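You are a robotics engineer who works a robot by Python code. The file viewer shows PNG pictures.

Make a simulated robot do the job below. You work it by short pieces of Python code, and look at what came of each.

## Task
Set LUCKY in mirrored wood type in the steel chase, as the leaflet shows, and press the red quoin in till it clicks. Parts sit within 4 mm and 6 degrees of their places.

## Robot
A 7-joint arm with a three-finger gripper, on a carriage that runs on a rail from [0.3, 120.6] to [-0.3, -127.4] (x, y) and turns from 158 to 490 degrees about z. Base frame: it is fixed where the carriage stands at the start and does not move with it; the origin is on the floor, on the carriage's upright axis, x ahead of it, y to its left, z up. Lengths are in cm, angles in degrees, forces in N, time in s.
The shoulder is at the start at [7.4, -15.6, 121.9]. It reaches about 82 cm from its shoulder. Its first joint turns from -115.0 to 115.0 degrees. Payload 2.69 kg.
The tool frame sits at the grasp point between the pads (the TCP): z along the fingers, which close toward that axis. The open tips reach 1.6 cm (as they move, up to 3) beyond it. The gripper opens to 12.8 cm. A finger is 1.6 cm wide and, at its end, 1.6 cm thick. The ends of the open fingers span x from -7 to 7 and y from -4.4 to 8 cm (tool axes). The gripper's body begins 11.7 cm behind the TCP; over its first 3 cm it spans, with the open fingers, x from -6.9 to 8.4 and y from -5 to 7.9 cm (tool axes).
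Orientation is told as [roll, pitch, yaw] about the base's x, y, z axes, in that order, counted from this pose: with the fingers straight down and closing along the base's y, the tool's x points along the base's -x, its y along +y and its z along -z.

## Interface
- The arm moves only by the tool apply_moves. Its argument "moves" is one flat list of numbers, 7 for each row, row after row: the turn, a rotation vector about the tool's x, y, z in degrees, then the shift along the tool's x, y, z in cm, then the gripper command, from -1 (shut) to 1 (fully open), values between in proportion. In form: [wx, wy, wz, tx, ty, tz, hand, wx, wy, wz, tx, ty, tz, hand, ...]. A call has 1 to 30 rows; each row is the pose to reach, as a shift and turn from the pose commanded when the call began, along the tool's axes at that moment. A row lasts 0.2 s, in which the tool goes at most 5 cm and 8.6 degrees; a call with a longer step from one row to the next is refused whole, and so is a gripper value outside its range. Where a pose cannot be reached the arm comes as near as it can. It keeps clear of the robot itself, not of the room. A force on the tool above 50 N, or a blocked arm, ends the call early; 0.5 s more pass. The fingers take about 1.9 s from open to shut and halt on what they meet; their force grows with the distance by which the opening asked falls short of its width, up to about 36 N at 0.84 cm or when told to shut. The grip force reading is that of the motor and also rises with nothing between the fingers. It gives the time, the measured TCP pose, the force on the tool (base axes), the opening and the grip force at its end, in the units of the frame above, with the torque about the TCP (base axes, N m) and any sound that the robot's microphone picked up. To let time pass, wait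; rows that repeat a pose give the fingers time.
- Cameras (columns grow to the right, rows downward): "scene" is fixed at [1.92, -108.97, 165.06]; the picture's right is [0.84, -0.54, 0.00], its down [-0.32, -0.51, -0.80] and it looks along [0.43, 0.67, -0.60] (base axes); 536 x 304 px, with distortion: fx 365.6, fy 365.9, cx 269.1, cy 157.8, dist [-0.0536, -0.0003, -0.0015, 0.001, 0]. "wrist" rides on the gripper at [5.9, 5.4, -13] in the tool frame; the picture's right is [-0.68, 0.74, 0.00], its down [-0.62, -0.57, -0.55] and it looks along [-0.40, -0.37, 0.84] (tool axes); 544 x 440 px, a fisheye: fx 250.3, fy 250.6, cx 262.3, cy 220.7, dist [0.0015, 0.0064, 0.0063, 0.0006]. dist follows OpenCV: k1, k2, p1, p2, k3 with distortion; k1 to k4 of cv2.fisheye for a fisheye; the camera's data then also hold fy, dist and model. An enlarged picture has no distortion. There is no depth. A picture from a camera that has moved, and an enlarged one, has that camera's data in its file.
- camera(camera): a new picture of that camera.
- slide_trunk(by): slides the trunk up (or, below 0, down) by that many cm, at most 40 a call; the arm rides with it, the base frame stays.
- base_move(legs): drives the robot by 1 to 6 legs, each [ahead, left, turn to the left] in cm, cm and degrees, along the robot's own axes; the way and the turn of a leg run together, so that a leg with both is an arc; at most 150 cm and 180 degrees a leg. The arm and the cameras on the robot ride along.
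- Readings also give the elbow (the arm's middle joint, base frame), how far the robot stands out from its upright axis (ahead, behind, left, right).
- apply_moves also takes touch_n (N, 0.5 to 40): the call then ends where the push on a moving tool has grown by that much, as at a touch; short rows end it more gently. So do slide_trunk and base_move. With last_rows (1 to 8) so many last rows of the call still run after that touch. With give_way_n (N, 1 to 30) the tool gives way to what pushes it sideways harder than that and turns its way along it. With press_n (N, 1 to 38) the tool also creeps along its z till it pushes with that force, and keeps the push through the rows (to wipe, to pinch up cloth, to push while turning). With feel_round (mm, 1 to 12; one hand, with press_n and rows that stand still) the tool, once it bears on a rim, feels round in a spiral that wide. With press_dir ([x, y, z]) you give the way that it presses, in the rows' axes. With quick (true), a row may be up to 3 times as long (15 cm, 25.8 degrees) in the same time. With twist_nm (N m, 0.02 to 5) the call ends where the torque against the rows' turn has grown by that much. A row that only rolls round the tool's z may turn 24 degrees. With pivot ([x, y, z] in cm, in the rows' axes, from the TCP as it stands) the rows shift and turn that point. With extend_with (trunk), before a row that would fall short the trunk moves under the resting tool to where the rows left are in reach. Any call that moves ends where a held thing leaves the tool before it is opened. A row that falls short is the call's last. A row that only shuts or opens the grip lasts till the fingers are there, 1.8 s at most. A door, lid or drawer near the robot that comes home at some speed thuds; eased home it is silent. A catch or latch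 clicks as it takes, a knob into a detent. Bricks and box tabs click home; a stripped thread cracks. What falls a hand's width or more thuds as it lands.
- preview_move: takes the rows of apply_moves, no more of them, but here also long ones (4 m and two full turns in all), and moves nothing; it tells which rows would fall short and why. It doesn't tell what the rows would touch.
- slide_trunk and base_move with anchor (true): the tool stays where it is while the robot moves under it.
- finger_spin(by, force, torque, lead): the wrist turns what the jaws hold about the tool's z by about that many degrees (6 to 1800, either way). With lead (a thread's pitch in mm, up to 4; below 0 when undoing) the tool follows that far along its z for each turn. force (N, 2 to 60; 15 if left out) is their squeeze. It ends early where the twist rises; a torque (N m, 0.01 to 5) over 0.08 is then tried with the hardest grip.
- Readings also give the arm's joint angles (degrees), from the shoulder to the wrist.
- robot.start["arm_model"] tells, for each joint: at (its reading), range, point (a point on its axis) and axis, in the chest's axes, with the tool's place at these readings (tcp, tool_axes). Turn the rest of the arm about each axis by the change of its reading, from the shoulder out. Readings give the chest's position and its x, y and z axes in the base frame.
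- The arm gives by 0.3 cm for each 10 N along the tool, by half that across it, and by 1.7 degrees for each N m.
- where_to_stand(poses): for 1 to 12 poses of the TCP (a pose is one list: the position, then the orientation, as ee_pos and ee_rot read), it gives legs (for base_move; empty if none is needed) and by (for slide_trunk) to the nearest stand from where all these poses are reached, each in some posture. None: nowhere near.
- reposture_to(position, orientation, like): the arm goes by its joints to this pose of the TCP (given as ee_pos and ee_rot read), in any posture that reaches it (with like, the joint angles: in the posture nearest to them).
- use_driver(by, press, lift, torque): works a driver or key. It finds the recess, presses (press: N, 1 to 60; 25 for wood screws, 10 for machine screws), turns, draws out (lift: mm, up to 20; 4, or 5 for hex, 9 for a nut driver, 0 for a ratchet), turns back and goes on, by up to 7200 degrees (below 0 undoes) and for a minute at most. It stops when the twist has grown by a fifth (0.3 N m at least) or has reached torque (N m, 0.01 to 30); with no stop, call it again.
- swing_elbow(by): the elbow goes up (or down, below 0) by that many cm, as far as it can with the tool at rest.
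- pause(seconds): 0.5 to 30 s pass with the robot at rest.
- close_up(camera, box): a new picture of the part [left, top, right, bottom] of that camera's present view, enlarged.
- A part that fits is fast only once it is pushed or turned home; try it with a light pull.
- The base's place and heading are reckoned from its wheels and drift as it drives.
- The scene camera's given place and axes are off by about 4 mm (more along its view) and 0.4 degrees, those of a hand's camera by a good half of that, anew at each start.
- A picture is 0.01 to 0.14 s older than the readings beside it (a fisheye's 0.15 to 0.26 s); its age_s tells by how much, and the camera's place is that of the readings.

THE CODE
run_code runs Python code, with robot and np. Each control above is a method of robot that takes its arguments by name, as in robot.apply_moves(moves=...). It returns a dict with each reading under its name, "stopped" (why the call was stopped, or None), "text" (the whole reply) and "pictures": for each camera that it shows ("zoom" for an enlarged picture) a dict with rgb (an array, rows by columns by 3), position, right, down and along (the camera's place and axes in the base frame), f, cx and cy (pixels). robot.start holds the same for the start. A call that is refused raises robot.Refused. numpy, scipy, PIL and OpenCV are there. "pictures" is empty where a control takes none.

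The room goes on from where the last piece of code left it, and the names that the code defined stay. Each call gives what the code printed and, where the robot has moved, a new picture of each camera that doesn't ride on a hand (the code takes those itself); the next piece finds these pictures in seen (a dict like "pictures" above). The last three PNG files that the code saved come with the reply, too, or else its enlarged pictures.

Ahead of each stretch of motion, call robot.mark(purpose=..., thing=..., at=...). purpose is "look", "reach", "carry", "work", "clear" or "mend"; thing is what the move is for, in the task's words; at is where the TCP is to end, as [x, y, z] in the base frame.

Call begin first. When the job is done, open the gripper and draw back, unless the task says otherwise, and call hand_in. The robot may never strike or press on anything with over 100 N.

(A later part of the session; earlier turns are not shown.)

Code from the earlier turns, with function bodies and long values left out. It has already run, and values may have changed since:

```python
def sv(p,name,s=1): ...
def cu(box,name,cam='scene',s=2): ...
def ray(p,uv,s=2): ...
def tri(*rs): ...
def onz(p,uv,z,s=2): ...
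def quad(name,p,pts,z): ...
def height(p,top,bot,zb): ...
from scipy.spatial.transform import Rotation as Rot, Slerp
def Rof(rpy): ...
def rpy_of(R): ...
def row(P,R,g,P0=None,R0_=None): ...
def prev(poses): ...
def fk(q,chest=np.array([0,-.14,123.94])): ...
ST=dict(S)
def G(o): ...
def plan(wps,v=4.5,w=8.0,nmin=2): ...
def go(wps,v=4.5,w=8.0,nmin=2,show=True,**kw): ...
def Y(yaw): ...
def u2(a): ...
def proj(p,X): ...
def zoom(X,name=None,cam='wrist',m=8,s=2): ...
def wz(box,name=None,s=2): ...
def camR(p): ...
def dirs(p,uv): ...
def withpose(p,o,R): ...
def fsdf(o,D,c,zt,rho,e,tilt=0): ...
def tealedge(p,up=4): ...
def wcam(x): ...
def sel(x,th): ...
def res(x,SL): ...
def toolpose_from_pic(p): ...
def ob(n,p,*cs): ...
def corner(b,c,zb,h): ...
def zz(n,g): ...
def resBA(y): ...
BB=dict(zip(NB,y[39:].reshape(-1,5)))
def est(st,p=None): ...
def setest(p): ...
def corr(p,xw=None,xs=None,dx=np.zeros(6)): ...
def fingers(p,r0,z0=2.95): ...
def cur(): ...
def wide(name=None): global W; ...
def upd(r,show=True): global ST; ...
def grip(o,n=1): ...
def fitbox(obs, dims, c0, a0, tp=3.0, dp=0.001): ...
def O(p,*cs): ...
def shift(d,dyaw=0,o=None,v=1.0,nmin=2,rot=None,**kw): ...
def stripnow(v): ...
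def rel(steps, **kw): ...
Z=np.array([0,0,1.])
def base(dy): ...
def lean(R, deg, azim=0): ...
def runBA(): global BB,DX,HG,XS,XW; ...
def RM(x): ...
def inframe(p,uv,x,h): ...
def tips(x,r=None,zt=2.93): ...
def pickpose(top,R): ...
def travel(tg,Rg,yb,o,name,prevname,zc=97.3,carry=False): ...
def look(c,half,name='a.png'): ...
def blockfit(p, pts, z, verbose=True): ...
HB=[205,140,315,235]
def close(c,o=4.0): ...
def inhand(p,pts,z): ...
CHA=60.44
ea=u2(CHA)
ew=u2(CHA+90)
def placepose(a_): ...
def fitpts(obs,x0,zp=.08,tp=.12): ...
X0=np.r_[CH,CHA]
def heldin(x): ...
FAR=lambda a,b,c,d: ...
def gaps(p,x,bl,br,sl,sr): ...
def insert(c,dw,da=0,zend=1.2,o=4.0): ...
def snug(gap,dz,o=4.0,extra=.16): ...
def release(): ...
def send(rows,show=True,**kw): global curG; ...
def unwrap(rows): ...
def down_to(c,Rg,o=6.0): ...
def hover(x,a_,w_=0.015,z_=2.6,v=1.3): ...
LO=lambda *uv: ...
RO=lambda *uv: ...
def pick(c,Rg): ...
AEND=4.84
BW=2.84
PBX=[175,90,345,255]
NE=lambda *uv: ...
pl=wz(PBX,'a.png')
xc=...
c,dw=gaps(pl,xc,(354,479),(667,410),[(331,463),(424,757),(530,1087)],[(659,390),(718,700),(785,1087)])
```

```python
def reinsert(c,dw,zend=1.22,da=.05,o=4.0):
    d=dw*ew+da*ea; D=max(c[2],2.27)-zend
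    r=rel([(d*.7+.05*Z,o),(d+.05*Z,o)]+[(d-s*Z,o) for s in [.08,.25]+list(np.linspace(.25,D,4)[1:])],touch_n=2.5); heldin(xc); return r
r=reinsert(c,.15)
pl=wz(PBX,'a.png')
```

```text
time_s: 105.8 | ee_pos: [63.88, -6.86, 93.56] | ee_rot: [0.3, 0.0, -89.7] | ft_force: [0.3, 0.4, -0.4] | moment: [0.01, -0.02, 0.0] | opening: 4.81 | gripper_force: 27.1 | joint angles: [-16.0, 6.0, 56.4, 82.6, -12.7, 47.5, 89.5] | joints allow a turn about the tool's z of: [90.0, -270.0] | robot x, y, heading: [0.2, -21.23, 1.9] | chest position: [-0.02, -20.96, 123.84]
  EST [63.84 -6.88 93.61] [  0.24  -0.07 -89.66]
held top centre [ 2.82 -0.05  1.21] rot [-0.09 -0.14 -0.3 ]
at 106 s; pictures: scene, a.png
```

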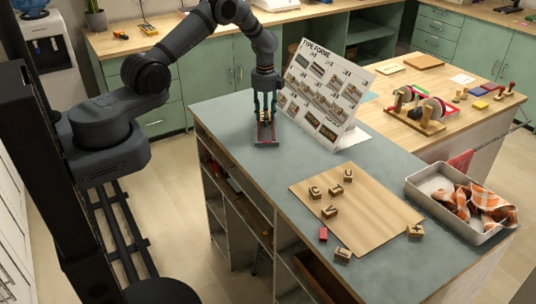

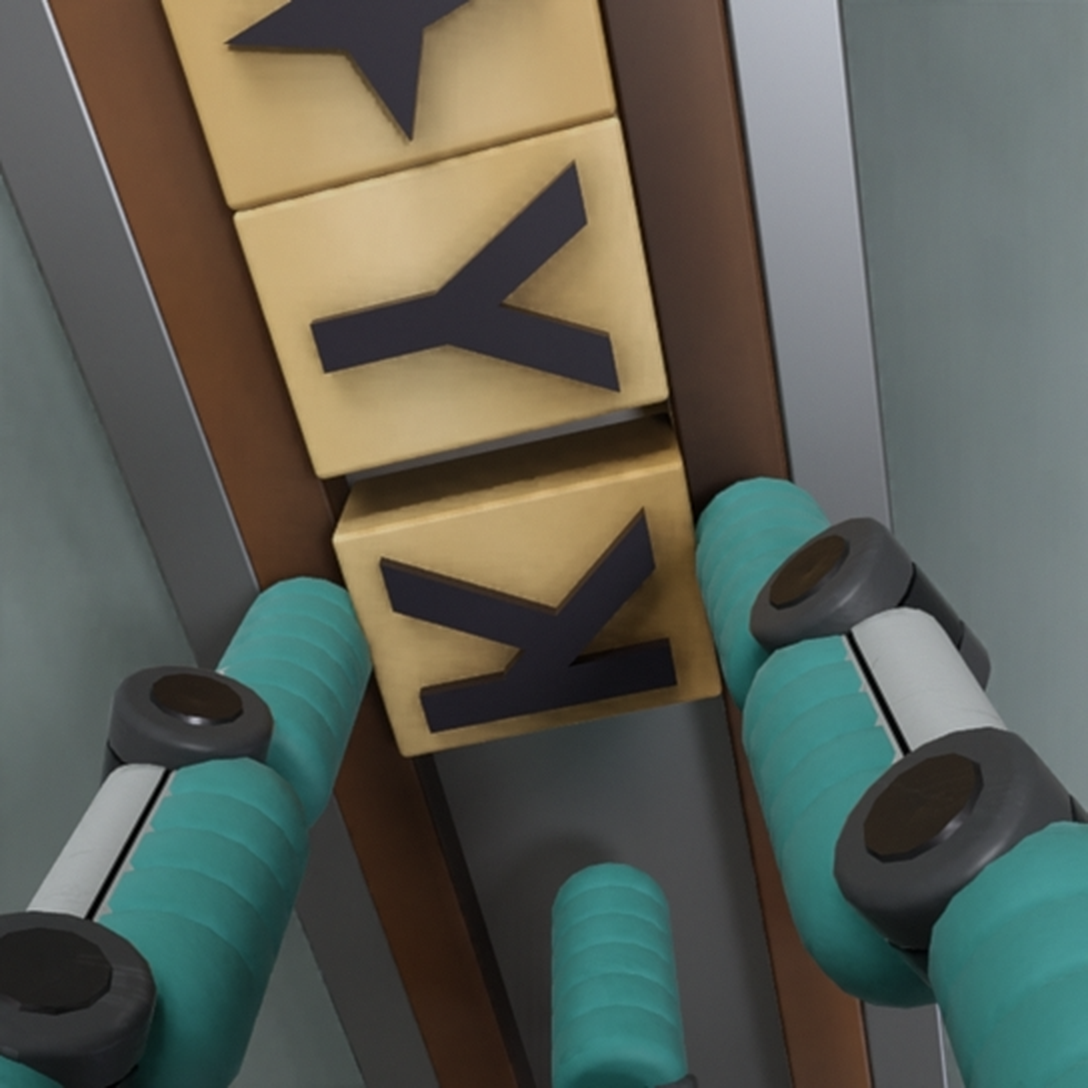

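```python
def gapnow(p,nb,hb):
    c,_=heldin(xc); g=np.mean([inframe(p,uv,xc,1.05)[0] for uv in nb])-np.mean([inframe(p,uv,xc,c[2])[0] for uv in hb]); print('gap',g); return g
g=gapnow(pl,[(318,480),(669,399)],[(331,538),(683,458)])
snug(g,-0.04)
robot.mark(purpose='clear',thing='K block',at=[float(v) for v in cur()[0]+3*Z])
release()
pl=wz([150,35,360,255],'a.png')
```

```text
held top centre [ 2.82 -0.05  1.21] rot [-0.09 -0.14 -0.3 ]
gap 0.6068083399301543
time_s: 107.4 | ee_pos: [64.05, -6.28, 93.5] | ee_rot: [0.2, -0.2, -89.5] | ft_force: [-0.3, -1.9, 0.3] | moment: [-0.07, 0.03, 0.02] | opening: 4.81 | gripper_force: 27.1 | joint angles: [-16.3, 5.7, 57.1, 81.1, -13.0, 48.4, 89.9] | joints allow a turn about the tool's z of: [90.0, -270.0] | robot x, y, heading: [0.2, -21.23, 1.9] | chest position: [-0.02, -20.98, 123.84] | stopped in row 6: the force on the tool changed by as much as was asked; the commanded pose now lies on the row's line, as far along as the tool got
  EST [64.07 -6.29 93.49] [  0.22  -0.21 -89.55]
held top centre [3.44 0.04 1.09] rot [-0.14 -0.   -0.2 ]
at 108 s; pictures: scene, a.png
```

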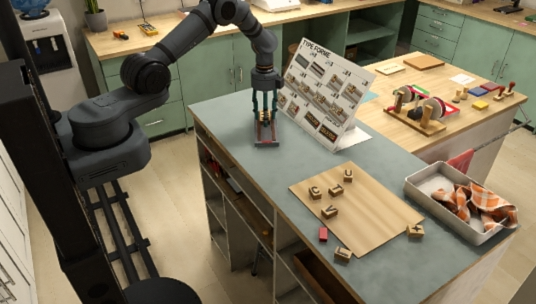

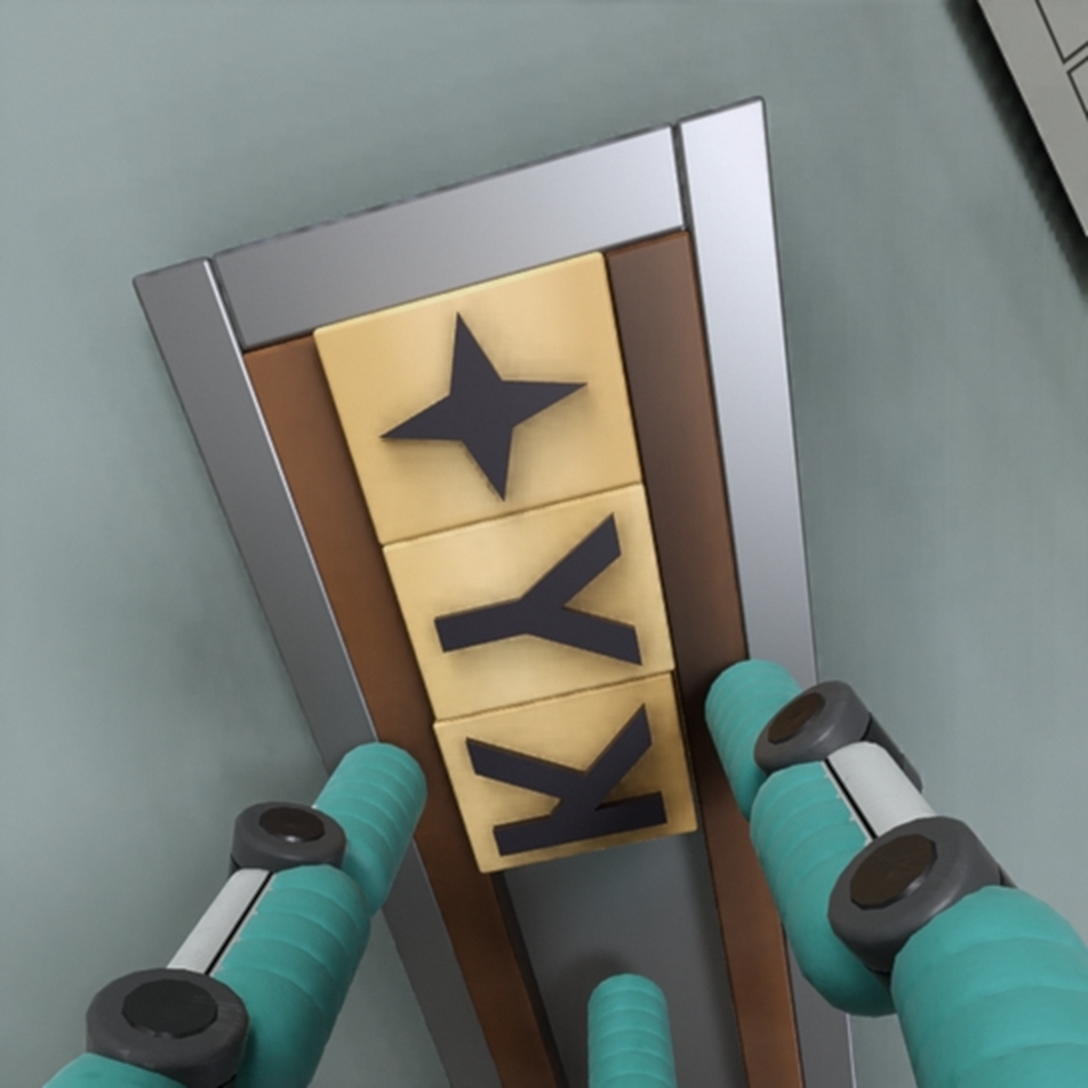

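```python
xc=fitpts(O(pl,*FAR((131,277),(212,255),(677,121),(765,95)),*LO((452,1087)),*RO((861,1087))),X0)
print([inframe(pl,uv,xc,1.05).round(2).tolist() for uv in ((433,722),(674,670),(697,829),(481,874))])
def armto(tg,Rg,o,name,prevname=None,zc=97.0):
    P,R=cur(); E=np.array([tg[0],tg[1],zc])
    robot.mark(purpose='carry' if prevname is None else 'reach',thing=name,at=[float(v) for v in tg])
    Rm=Slerp([0,1],Rot.from_matrix(np.array([R,Rg])))(0.5).as_matrix()
    go([(P+2.6*Z,R,None),(np.r_[(P+E)[:2]/2,98.0],Rm,o),(E,Rg,o)])
b=BB['C']; Rg=Y(b[2]-180-60); tg=pickpose([b[0],b[1],90.8],Rg)
armto(tg,Rg,6.0,'C block','K block')
pk=look([b[0],b[1],90.5],4.5)
```

```text
res px [ 0.6  0.4 -0.4  0.  -0.5 -0.2  0.8 -0.3  0.2 -1.6] 
  chase [63.19 -8.12 90.2  60.46  0.02  0.02]
[[4.89, 2.02, 1.05], [4.86, -1.96, 1.05], [2.03, -1.87, 1.05], [2.01, 2.04, 1.05]]
time_s: 111.1 | ee_pos: [54.32, -47.64, 97.03] | ee_rot: [-0.4, 0.0, -164.4] | ft_force: [-0.1, -0.1, 0.0] | moment: [0.03, 0.0, -0.02] | opening: 5.88 | gripper_force: 0.0 | joint angles: [7.9, 31.9, 47.9, 91.8, -12.0, 47.2, 114.0] | joints allow a turn about the tool's z of: [60.0, -300.0] | robot x, y, heading: [0.2, -21.23, 1.9] | chest position: [-0.01, -21.0, 123.84]
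  EST [ 54.28 -47.67  97.01] [  -0.38    0.02 -164.33]
at 111 s; pictures: scene, a.png
```

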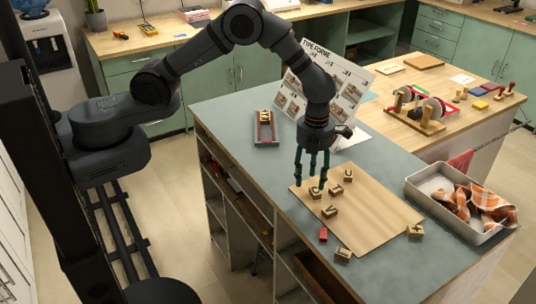

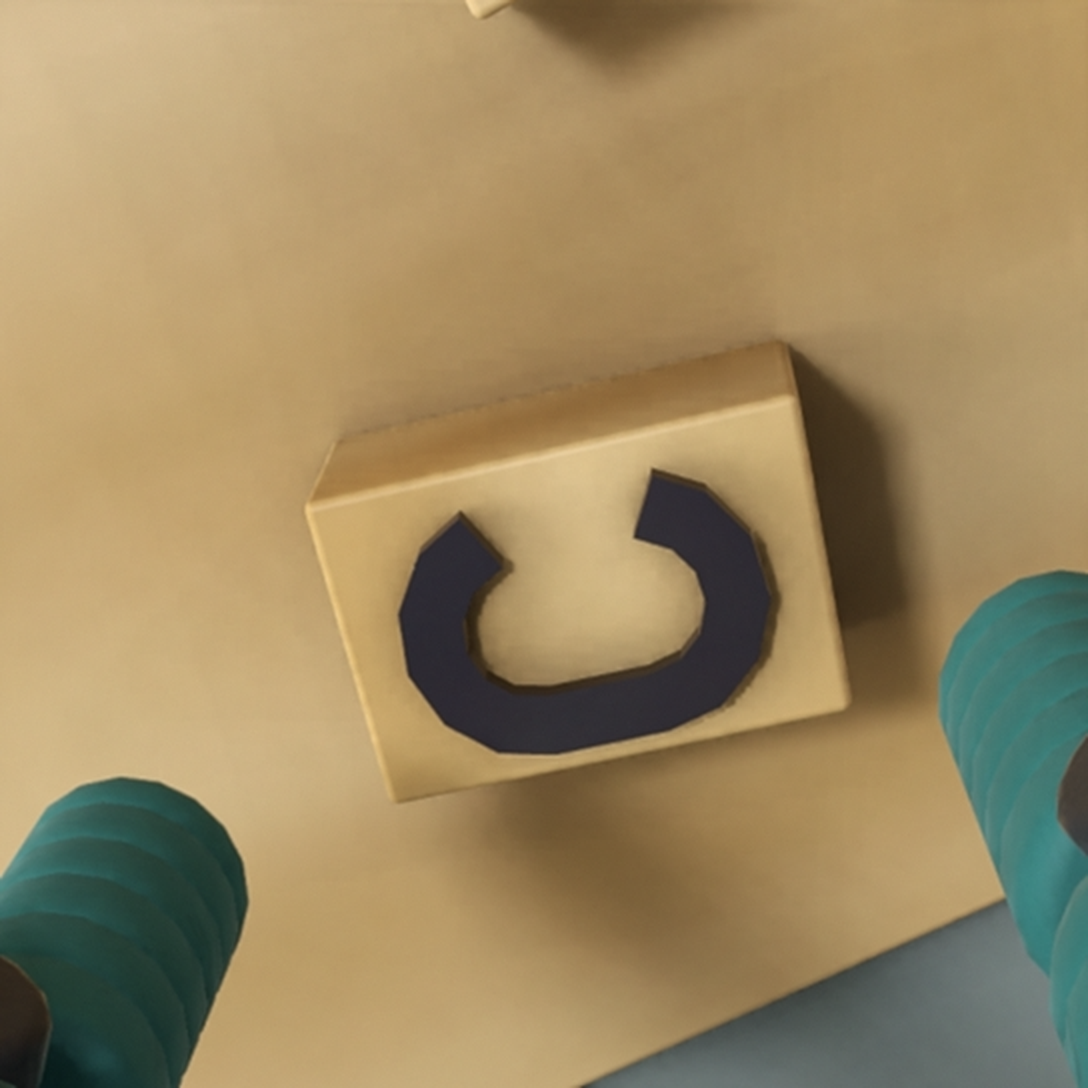

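```python
c,a=blockfit(pk,[(304,507),(799,393),(851,708),(395,804)],90.8)
pick(c,Y(a-60))
h=wz(HB,'a.png')
```

```text
centre [ 56.27 -48.13  90.8 ] L 3.92 W 2.529 ang -104.41 -104.51
target [ 54.73 -47.73  92.92] block in tool [-0.05  0.08 -0.06] [   0.5    -0.05 -164.25]
time_s: 113.5 | ee_pos: [54.88, -47.56, 92.94] | ee_rot: [0.5, -0.1, -164.3] | ft_force: [0.2, 0.0, 0.1] | mean force: [0.21, 0.01, 0.0] | moment: [0.01, 0.0, -0.02] | opening: 4.79 | gripper_force: 27.7 | joint angles: [6.7, 32.7, 54.0, 90.7, -11.1, 40.6, 116.9] | joints allow a turn about the tool's z of: [60.0, -300.0] | robot x, y, heading: [0.2, -21.23, 1.9] | chest position: [-0.02, -20.97, 123.84]
  EST [ 54.76 -47.6   92.91] [   0.51   -0.05 -164.22]
at 114 s; pictures: scene, a.png
```

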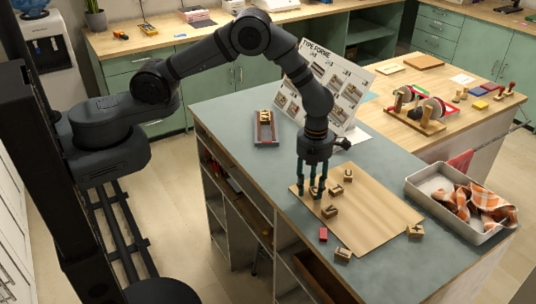

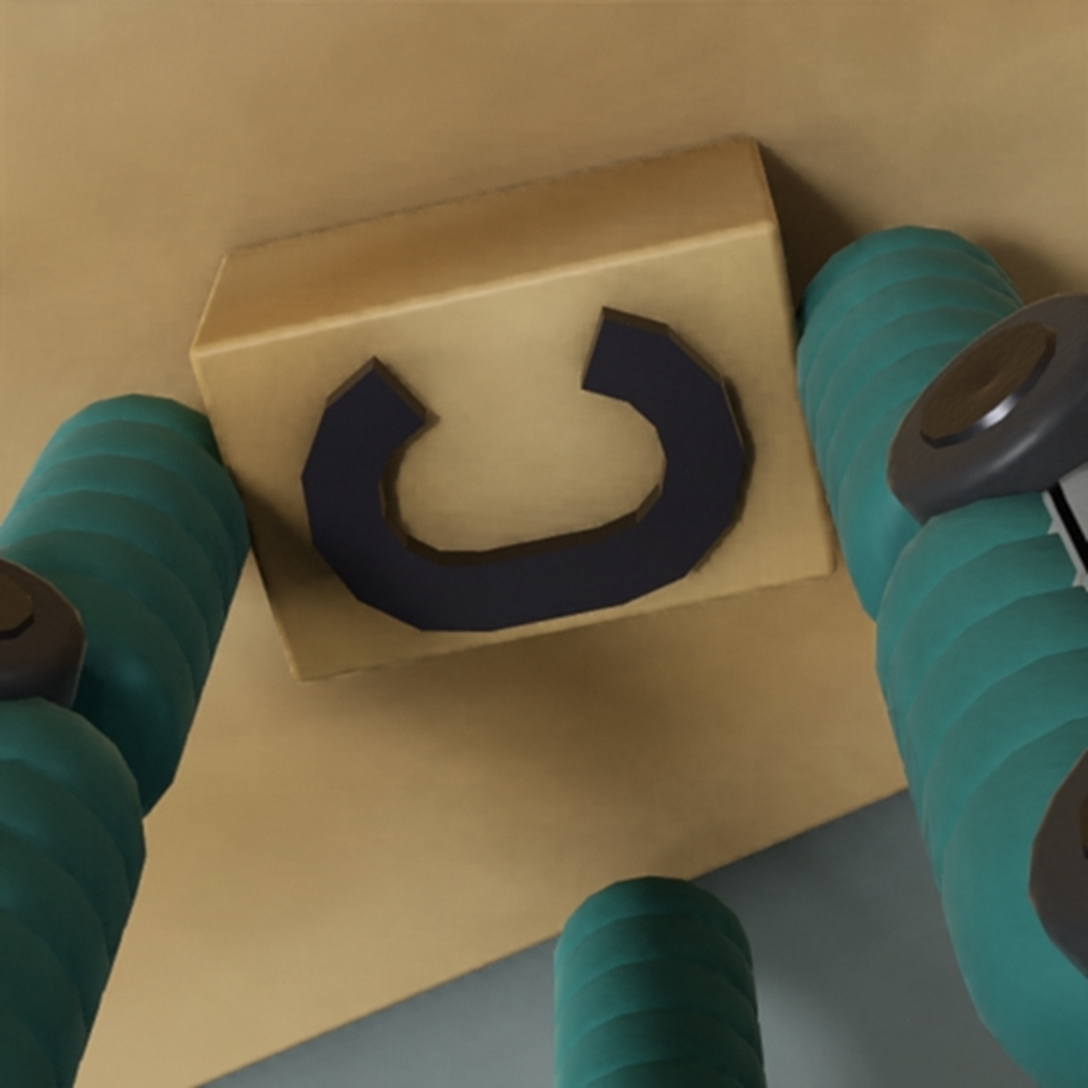

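```python
HELD=inhand(h,[(188,353),(776,219),(835,575),(297,683)],90.76)
AEND=2.02; BW=2.53
tg=placepose(AEND-BW/2-.4)
armto(tg,Y(CHA-150),None,'C block',zc=96.6)
hover(xc,AEND-BW/2-.4)
pl=wz(PBX,'a.png')
```

```text
centre [ 56.21 -48.    90.76] L 3.923 W 2.544 ang -104.18 -104.35
in tool [-0.1  -0.03 -0.02] yaw off -0.01736819796576583
time_s: 116.5 | ee_pos: [62.93, -9.33, 96.94] | ee_rot: [0.1, 0.2, -89.9] | ft_force: [0.9, 0.6, -0.2] | moment: [-0.01, 0.0, -0.01] | opening: 4.79 | gripper_force: 27.4 | joint angles: [-15.8, 9.0, 49.4, 88.3, -12.7, 49.1, 85.7] | joints allow a turn about the tool's z of: [90.0, -260.0] | robot x, y, heading: [0.2, -21.23, 1.9] | chest position: [-0.01, -20.94, 123.84]
  EST [62.82 -9.42 96.98] [  0.07   0.16 -89.84]
held top centre [ 0.18 -0.35  4.64] rot [ 0.47  0.02 -0.32]
[0.0, 0.2, 0.2]
held top centre [ 0.41 -0.07  2.43] rot [0.08 0.05 0.02]
at 117 s; pictures: scene, a.png
```

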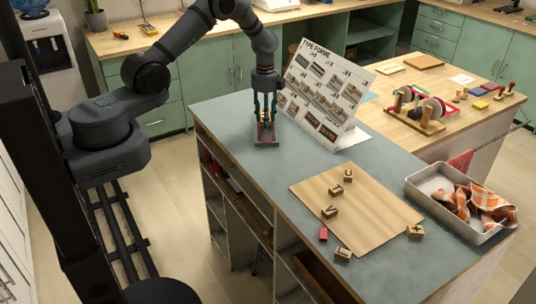

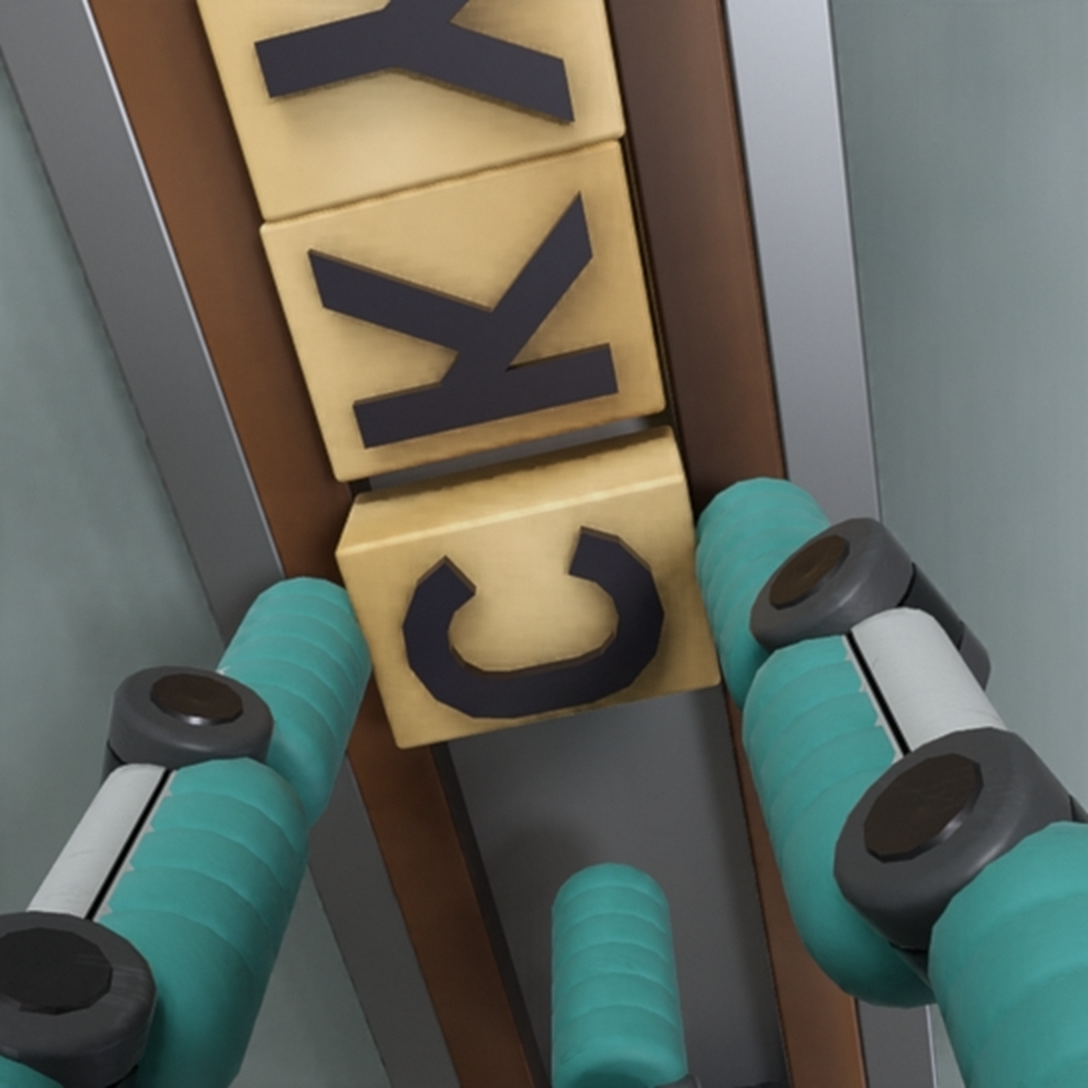

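```python
xc=fitpts(O(pl,*NE((335,484),(666,411)),*LO((0,51),(223,646),(393,1087)),*RO((830,0),(883,521),(943,1087))),np.r_[xc[:2],90.2,CHA])
c,dw=gaps(pl,xc,(357,494),(669,424),[(347,487),(431,745),(534,1087)],[(678,415),(727,690),(791,1087)])
assert abs(dw)<.25
def finish(r,c0,name,dz=-.04,box=[150,35,360,255]):
    global pl
    if r['stopped'] is None and 'stopped' not in r['text']:
        c,_=heldin(xc); snug(AEND-BW/2-(c[0]+c0[0])/2,dz,extra=.28)
        if 'stopped' in ST['text']:
            robot.mark(purpose='clear',thing=name,at=[float(v) for v in cur()[0]+3*Z]); release(); print('RELEASED')
        pl=wz(box,'a.png')
    else: pl=wz(PBX,'a.png')
r=insert(c,dw+.02,zend=1.22)
finish(r,c,'C block')
```

```text
res px [ 0.5 -0.5 -0.7  1.   0.1  0.3  0.1 -1.3] 
  chase [63.29 -8.14 90.24 60.47 -0.01  0.05]
held top centre [0.38 0.03 2.38] rot [0.1  0.02 0.01]
bottom corners [1.671, 1.98, 0.377] [1.666, -1.928, 0.377] 
strip L [[1.758, 2.093], [-1.938, 2.038], [-8.315, 2.075]] strip R [[1.723, -2.055], [-2.013, -2.066], [-9.243, -1.982]]
dw -0.008
time_s: 119.5 | ee_pos: [62.55, -8.97, 93.59] | ee_rot: [0.4, -0.2, -89.5] | ft_force: [0.9, -0.3, 0.0] | moment: [-0.02, 0.02, 0.0] | opening: 4.79 | gripper_force: 28.0 | joint angles: [-16.8, 9.5, 53.7, 89.2, -11.2, 42.6, 87.9] | joints allow a turn about the tool's z of: [90.0, -270.0] | robot x, y, heading: [0.2, -21.23, 1.9] | chest position: [-0.02, -20.97, 123.84]
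  EST [62.6  -8.99 93.61] [  0.44  -0.13 -89.42]
held top centre [0.42 0.15 1.21] rot [0.03 0.05 0.09]
held top centre [0.42 0.15 1.21] rot [0.03 0.05 0.09]
time_s: 121.4 | ee_pos: [62.69, -8.78, 93.67] | ee_rot: [0.3, -0.2, -89.6] | ft_force: [-0.4, -1.4, 0.0] | moment: [-0.05, 0.03, -0.04] | opening: 4.79 | gripper_force: 27.2 | joint angles: [-16.9, 9.4, 54.2, 88.4, -11.4, 43.0, 88.1] | joints allow a turn about the tool's z of: [90.0, -270.0] | robot x, y, heading: [0.2, -21.23, 1.9] | chest position: [-0.02, -20.98, 123.84] | stopped in row 7: the force on the tool changed by as much as was asked; the commanded pose now lies on the row's line, as far along as the tool got
  EST [62.69 -8.82 93.56] [  0.36  -0.13 -89.5 ]
held top centre [0.61 0.15 1.16] rot [0.09 0.09 0.02]
RELEASED
at 122 s; pictures: scene, a.png
```

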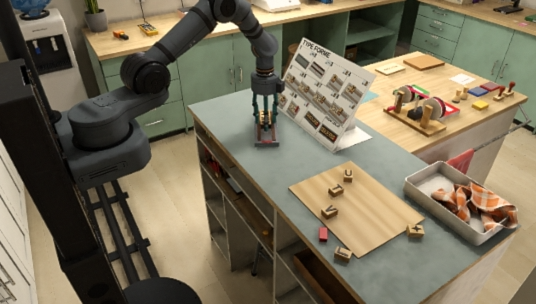

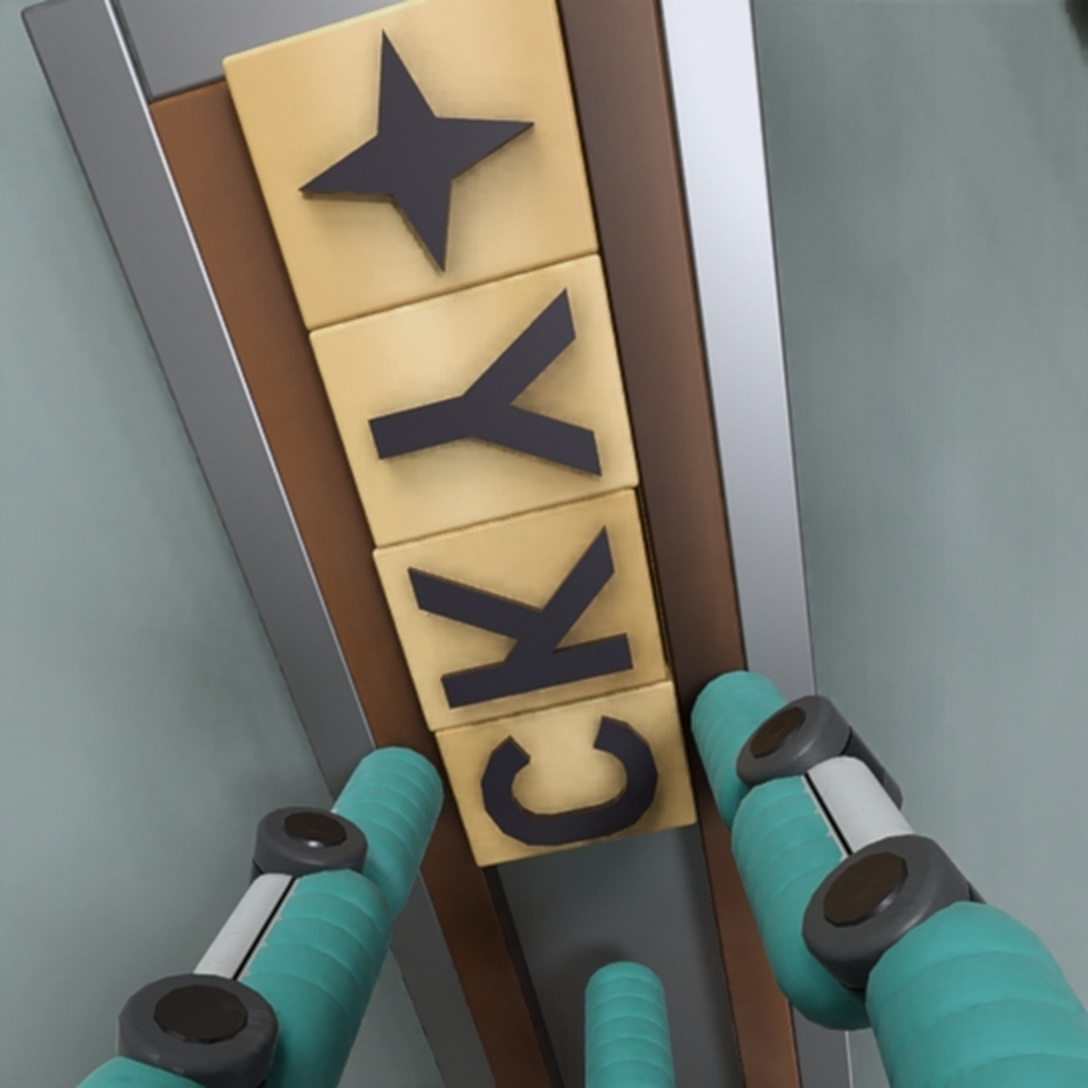

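```python
xc=fitpts(O(pl,(11.53,4.39,0,19,11),(10.38,3.22,0,150,100),*LO((333,797),(452,1087)),*RO((752,0),(817,695),(858,1087))),X0)
print([inframe(pl,uv,xc,1.05).round(2).tolist() for uv in ((435,732),(671,680),(696,821),(478,868))])
b=BB['U']; Rg=Y(b[2]-60); tg=pickpose([b[0],b[1],90.8],Rg)
travel(tg,Rg,-42,6.0,'U block','C block',zc=97)
pk=look([b[0],b[1],90.5],4.5)
```

```text
res px [-0.1 -0.8  0.1  1.   0.9 -0.3 -0.8  0.7 -0.3] 
  chase [63.19 -8.09 90.21 60.81 -0.   -0.  ]
[[1.91, 1.99, 1.05], [1.88, -1.93, 1.05], [-0.64, -1.92, 1.05], [-0.67, 2.02, 1.05]]
time_s: 126.8 | ee_pos: [71.18, -48.3, 97.04] | ee_rot: [-0.1, 0.0, -11.1] | ft_force: [-0.3, 0.3, 0.4] | moment: [0.0, -0.01, -0.01] | opening: 5.86 | gripper_force: 0.0 | joint angles: [8.2, -0.6, 65.3, 52.3, -20.6, 73.4, -14.4] | robot x, y, heading: [-0.29, -42.16, 2.4] | chest position: [-0.08, -42.49, 123.93]
  EST [ 71.18 -48.37  97.05] [ -0.1   -0.   -11.13]
at 127 s; pictures: scene, a.png
```

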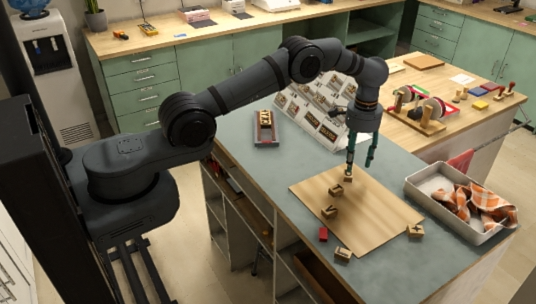

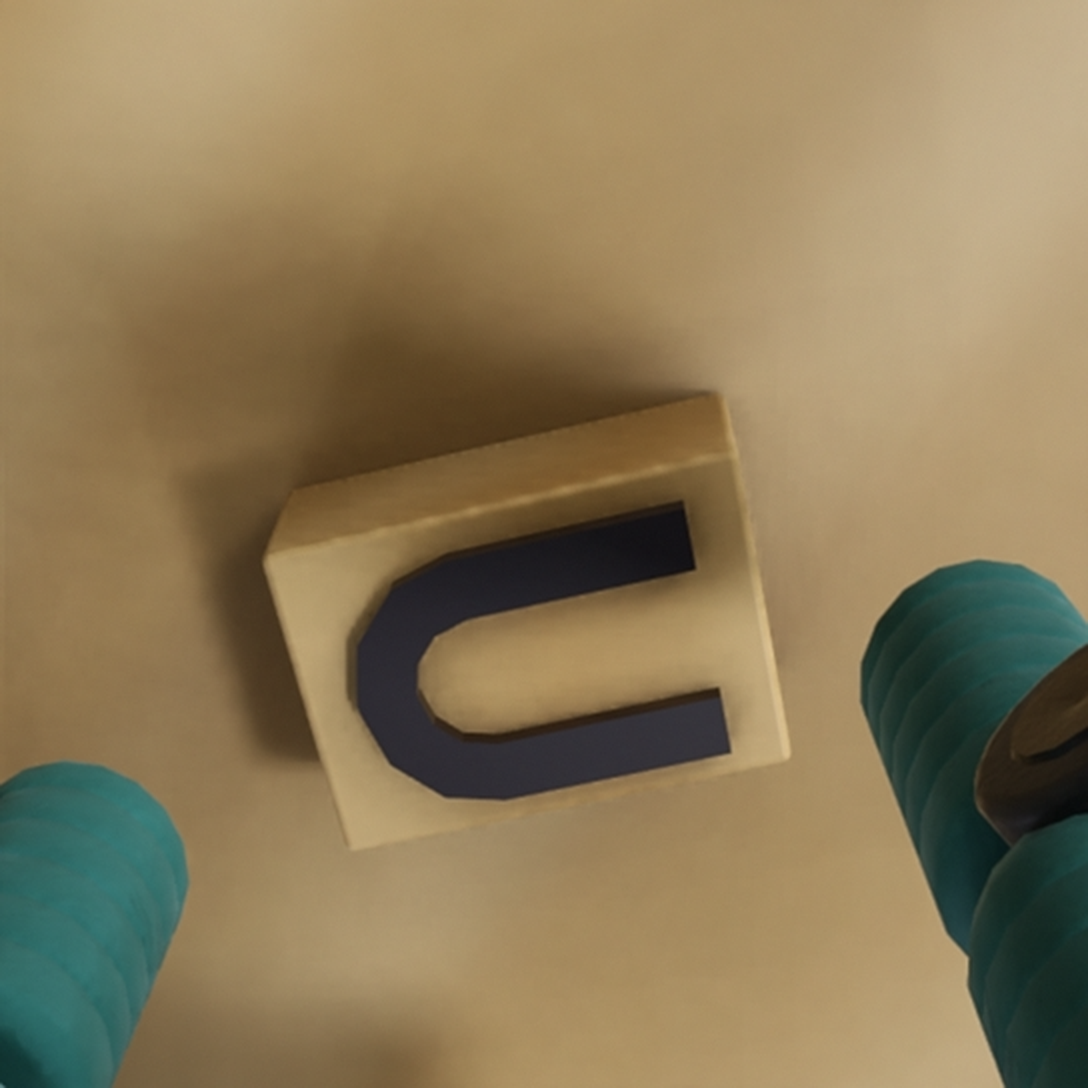

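```python
c,a=blockfit(pk,[(262,558),(736,451),(788,759),(349,851)],90.8)
pick(c,Y(a-60))
h=wz(HB,'a.png')
```

```text
centre [ 70.05 -47.41  90.8 ] L 3.939 W 2.639 ang 48.76 48.57
target [ 71.24 -48.47  92.92] block in tool [-0.03 -0.11  0.08] [ -0.11   0.03 -11.1 ]
time_s: 129.1 | ee_pos: [71.23, -48.27, 92.95] | ee_rot: [-0.1, 0.0, -11.1] | ft_force: [0.3, 0.1, -0.5] | mean force: [0.19, -0.07, 0.26] | moment: [-0.01, -0.01, -0.03] | opening: 4.79 | gripper_force: 27.3 | joint angles: [8.0, -0.4, 70.4, 51.3, -18.9, 68.5, -12.9] | joints allow a turn about the tool's z of: [200.0, -160.0] | robot x, y, heading: [-0.29, -42.2, 2.4] | chest position: [-0.06, -42.49, 123.93]
  EST [ 71.24 -48.34  93.03] [ -0.11   0.03 -11.08]
at 129 s; pictures: scene, a.png
```

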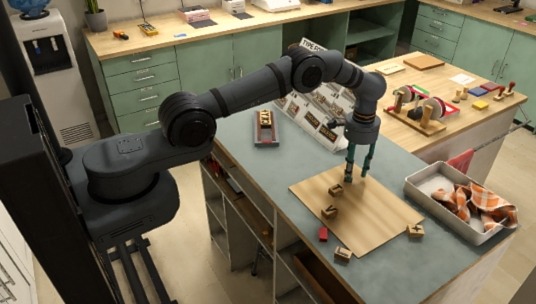

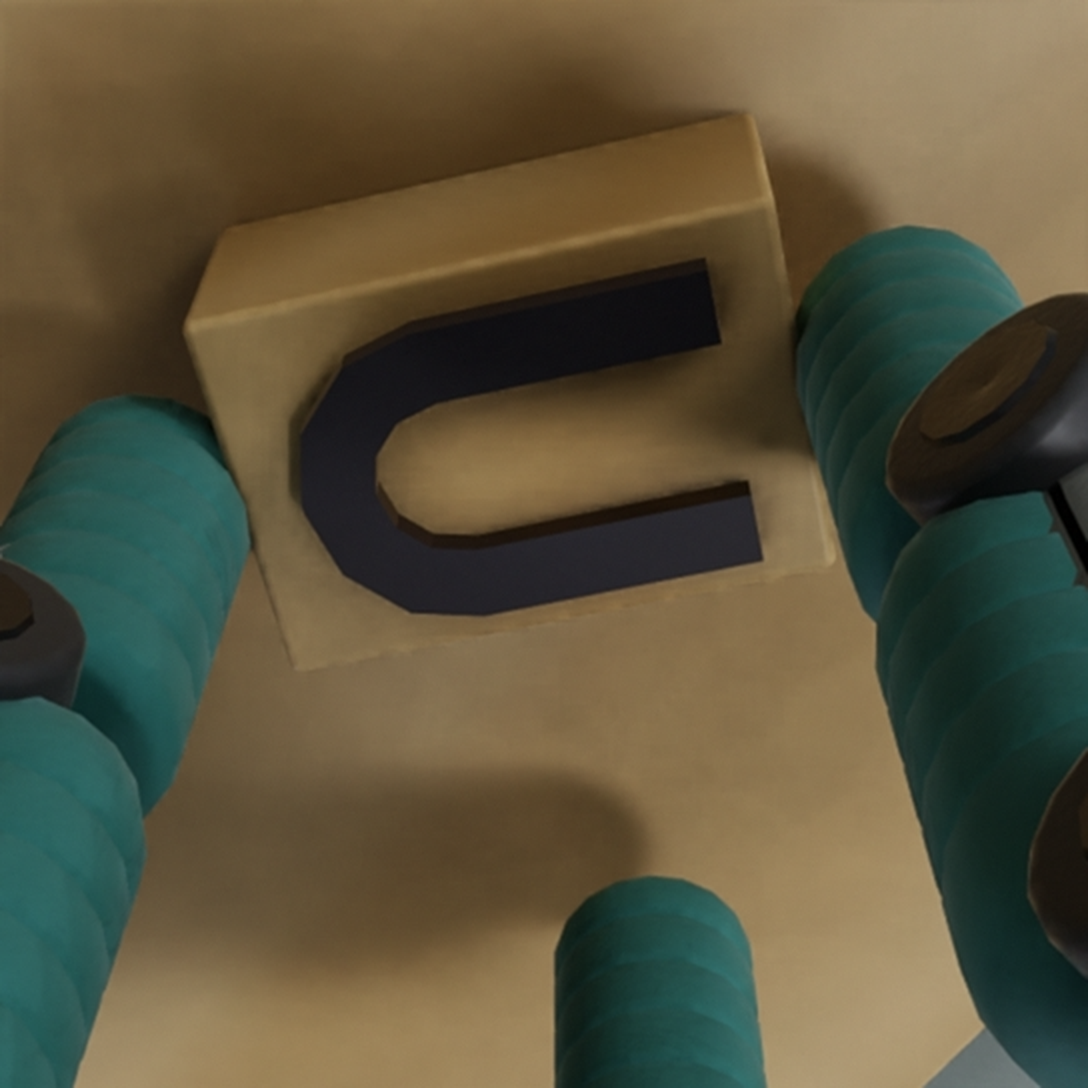

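```python
HELD=inhand(h,[(183,328),(773,195),(833,565),(295,672)],90.8)
AEND=-0.55; BW=2.64
tg=placepose(AEND-BW/2-.4)
armto(tg,Y(CHA-150),None,'U block',zc=96.8)
pl=wz([145,15,385,255],'a.png'); pr=wz([215,200,345,300],'b.png')
```

```text
centre [ 70.06 -47.29  90.8 ] L 3.934 W 2.642 ang 49.01 48.57
in tool [-0.02  0.01  0.06] yaw off -0.05504261620086481
time_s: 132.1 | ee_pos: [61.32, -11.55, 96.5] | ee_rot: [0.4, 0.2, -89.8] | ft_force: [-0.7, -0.5, -0.2] | moment: [-0.02, -0.01, 0.0] | opening: 4.79 | gripper_force: 27.9 | joint angles: [-28.1, 2.1, 59.5, 66.8, -16.9, 62.5, 101.3] | joints allow a turn about the tool's z of: [80.0, -270.0] | robot x, y, heading: [-0.29, -42.2, 2.4] | chest position: [-0.09, -42.49, 123.93]
  EST [ 61.26 -11.63  96.53] [  0.35   0.18 -89.75]
at 132 s; pictures: scene, a.png, b.png
```

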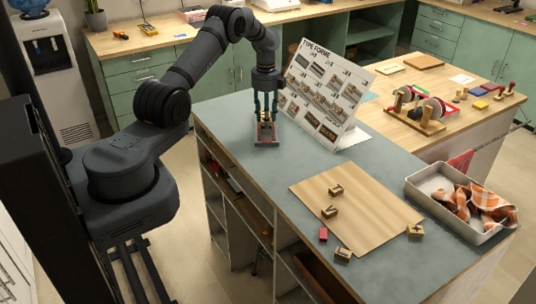

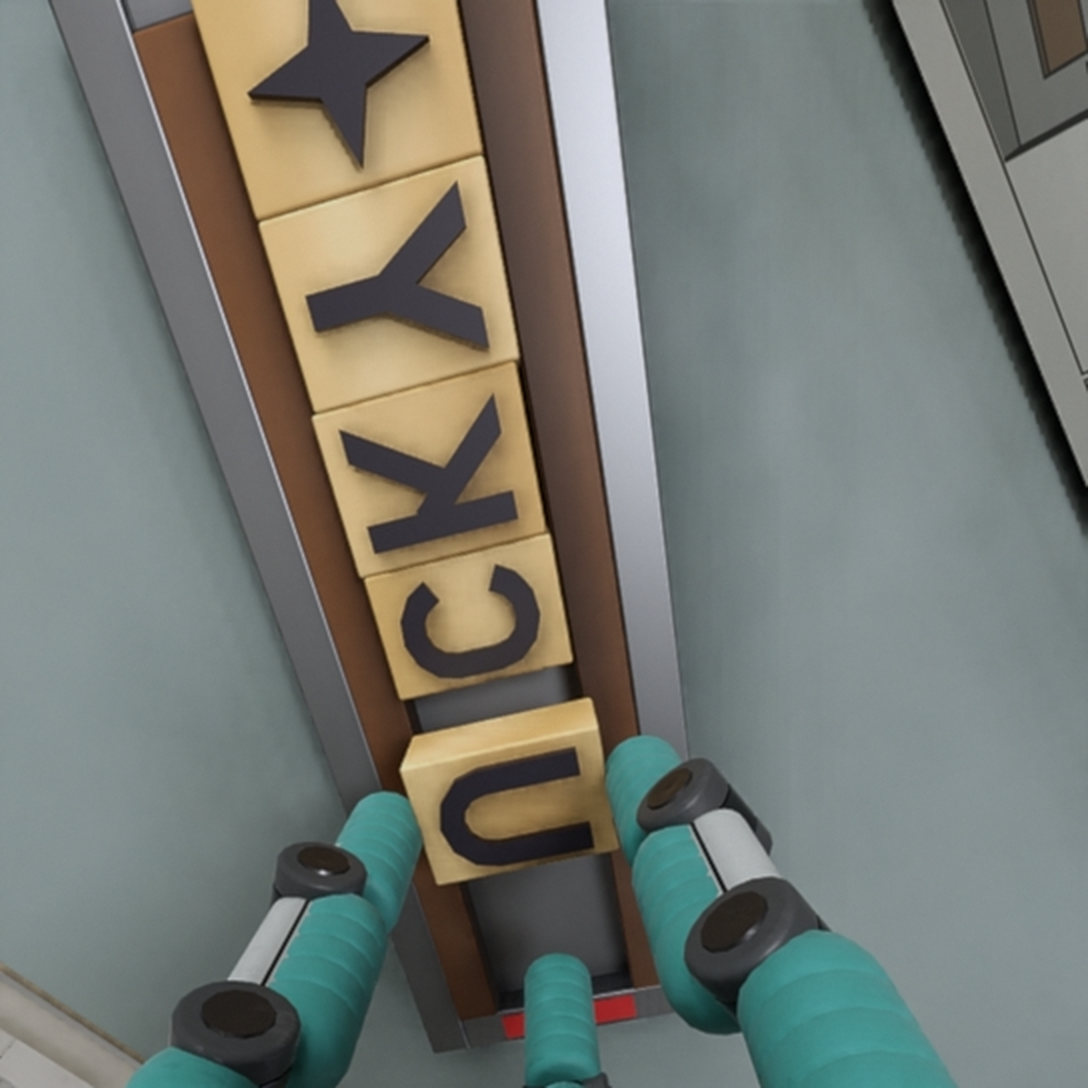

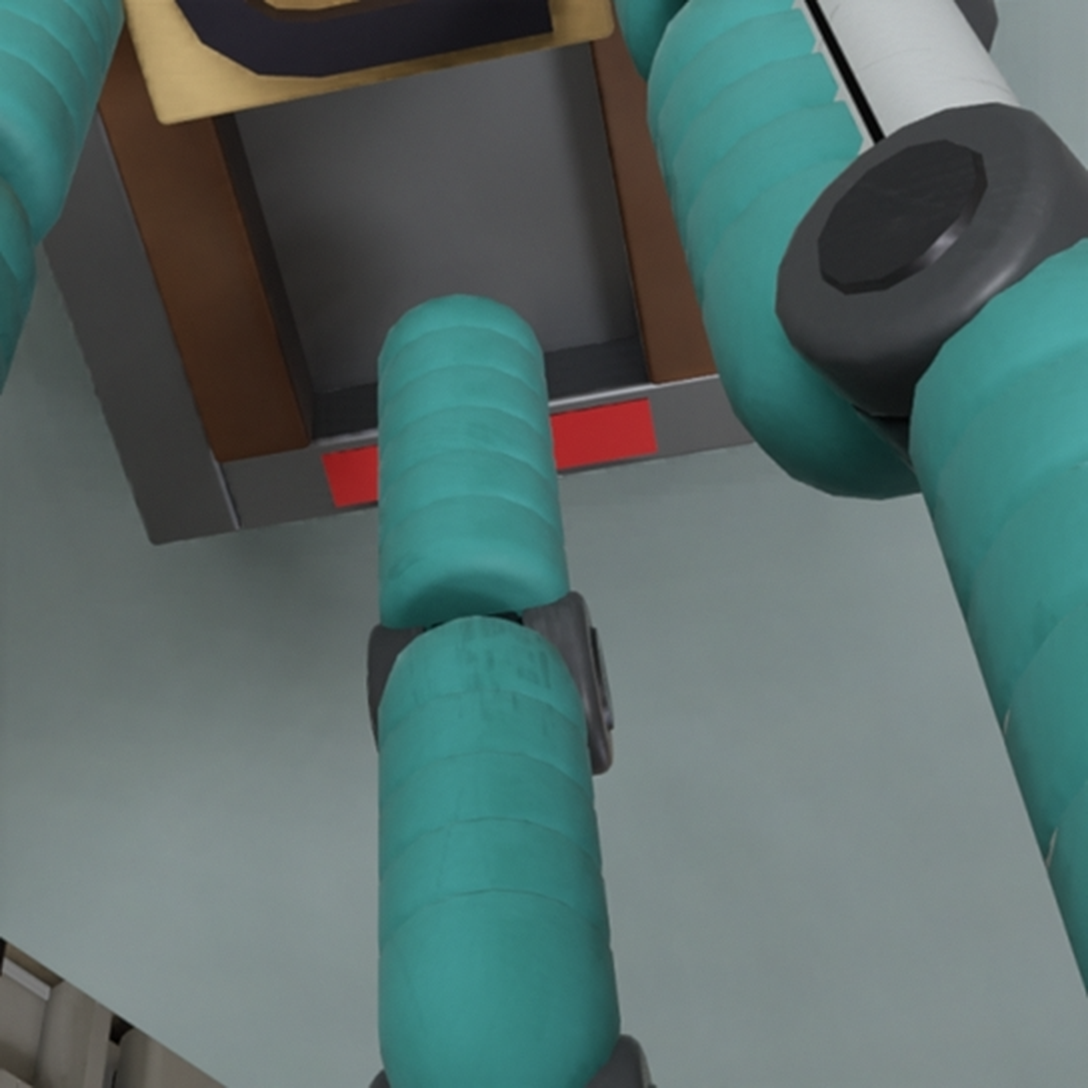

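```python
RED=lambda a,b,c,d:[(-10.58,1.97,.02,*a),(-10.58,-2.02,.02,*b),(-11.40,-2.02,.02,*c),(-11.40,1.97,.02,*d)]
xc=fitpts(O(pl,(10.38,3.22,0,133,33),*LO((50,0),(347,815)),*RO((607,0),(690,757)))+O(pr,(-11.53,4.39,0,152,546),*RED((322,454),(649,398),(657,454),(336,509))),X0)
print([inframe(pl,uv,xc,1.05).round(2).tolist() for uv in ((257,222),(483,154),(313,414),(517,360),(364,577),(549,531),(400,700),(571,661))])
AEND=np.mean([inframe(pl,uv,xc,1.05)[0] for uv in ((400,700),(571,661))])
hover(xc,AEND-BW/2-.4)
PBX=[175,100,350,275]
pl=wz(PBX,'a.png')
```

```text
res px [ 0.9 -0.1 -0.1 -0.3 -0.4 -0.6 -0.7  0.4 -0.2  0.7 -0.1  0.1  0.7 -0.9  0.5 -0.8] 
  chase [63.16 -7.9  90.31 59.83 -0.03 -0.04]
[[7.54, 1.95, 1.05], [7.54, -2.01, 1.05], [4.8, 1.98, 1.05], [4.78, -1.96, 1.05], [1.93, 1.93, 1.05], [1.95, -1.98, 1.05], [-0.64, 1.95, 1.05], [-0.62, -1.96, 1.05]]
held top centre [-2.58 -0.25  4.  ] rot [-0.29 -0.32  0.37]
[0.0, 0.7, 0.1]
held top centre [-2.34 -0.05  2.71] rot [ 0.24  0.07 -0.09]
at 133 s; pictures: scene, a.png
```

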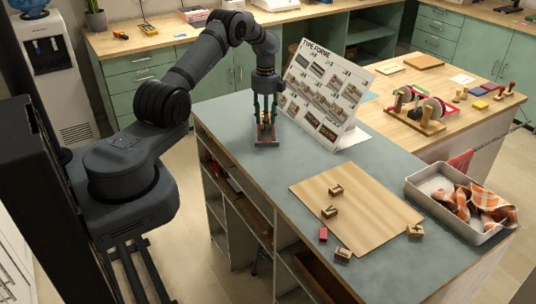

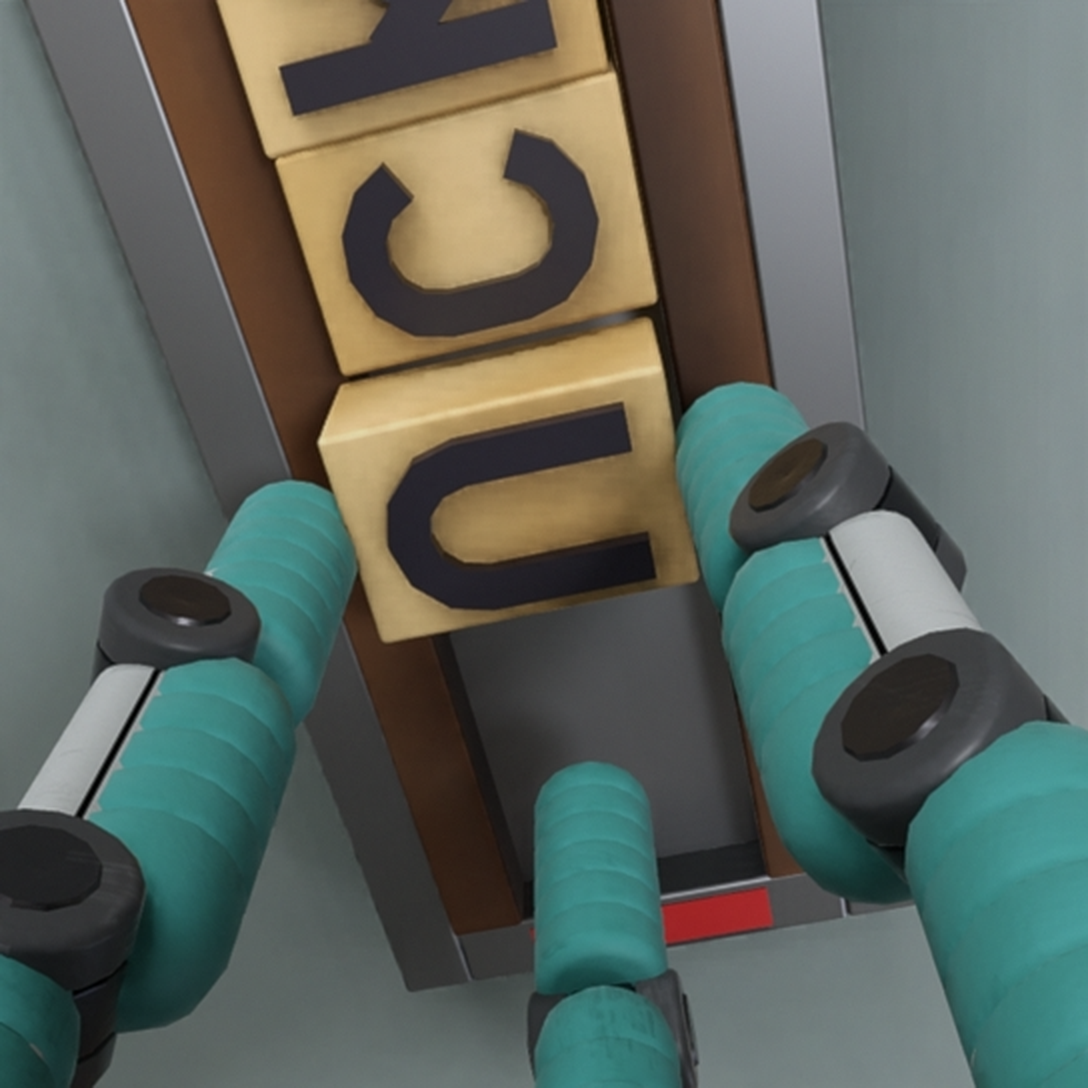

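```python
xc=fitpts(O(pl,*NE((341,377),(658,302)),*LO((33,0),(228,518)),*RO((817,0),(865,429)),(-11.53,4.39,0,408,993),(-11.53,3.22,0,471,982),(-11.53,-3.22,0,846,917),(-10.58,-2.02,.02,768,887),(-11.4,-2.02,.02,773,926)),np.r_[xc[:2],90.25,CHA])
ea=u2(xc[3]); ew=u2(xc[3]+90)
c,dw=gaps(pl,xc,(341,384),(650,316),[(346,380),(433,639),(521,924)],[(661,308),(712,604),(767,876)])
assert abs(dw)<.25
r=insert(c,dw+.01,zend=1.22)
finish(r,c,'U block',box=[160,70,365,275])
```

```text
res px [-0.3  0.4 -0.9 -0.2  1.   0.1  0.  -0.1  1.  -0.2 -0.2  0.3 -0.8  0.1  0.1 -0.6] 
  chase [63.19 -8.18 90.14 60.2   0.01  0.08]
held top centre [-2.13  0.13  2.88] rot [ 0.21 -0.04 -0.46]
bottom corners [-0.766, 2.082, 0.877] [-0.808, -1.845, 0.877] 
strip L [[-0.891, 2.133], [-4.784, 2.045], [-10.228, 2.047]] strip R [[-0.904, -2.004], [-5.127, -1.969], [-10.135, -2.055]]
dw -0.061
time_s: 134.7 | ee_pos: [61.34, -11.25, 94.43] | ee_rot: [-0.2, 0.1, -90.2] | ft_force: [0.0, 0.5, 0.0] | moment: [0.0, -0.03, 0.01] | opening: 4.79 | gripper_force: 28.1 | joint angles: [-28.2, 2.0, 63.1, 64.0, -16.5, 62.2, 101.9] | joints allow a turn about the tool's z of: [80.0, -280.0] | robot x, y, heading: [-0.29, -42.2, 2.4] | chest position: [-0.06, -42.49, 123.93] | stopped in row 6: the force on the tool changed by as much as was asked; the commanded pose now lies on the row's line, as far along as the tool got
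  EST [ 61.28 -11.29  94.52] [ -0.31   0.08 -90.18]
held top centre [-2.08  0.09  2.14] rot [ 0.19 -0.03 -0.44]
at 135 s; pictures: scene, a.png
```

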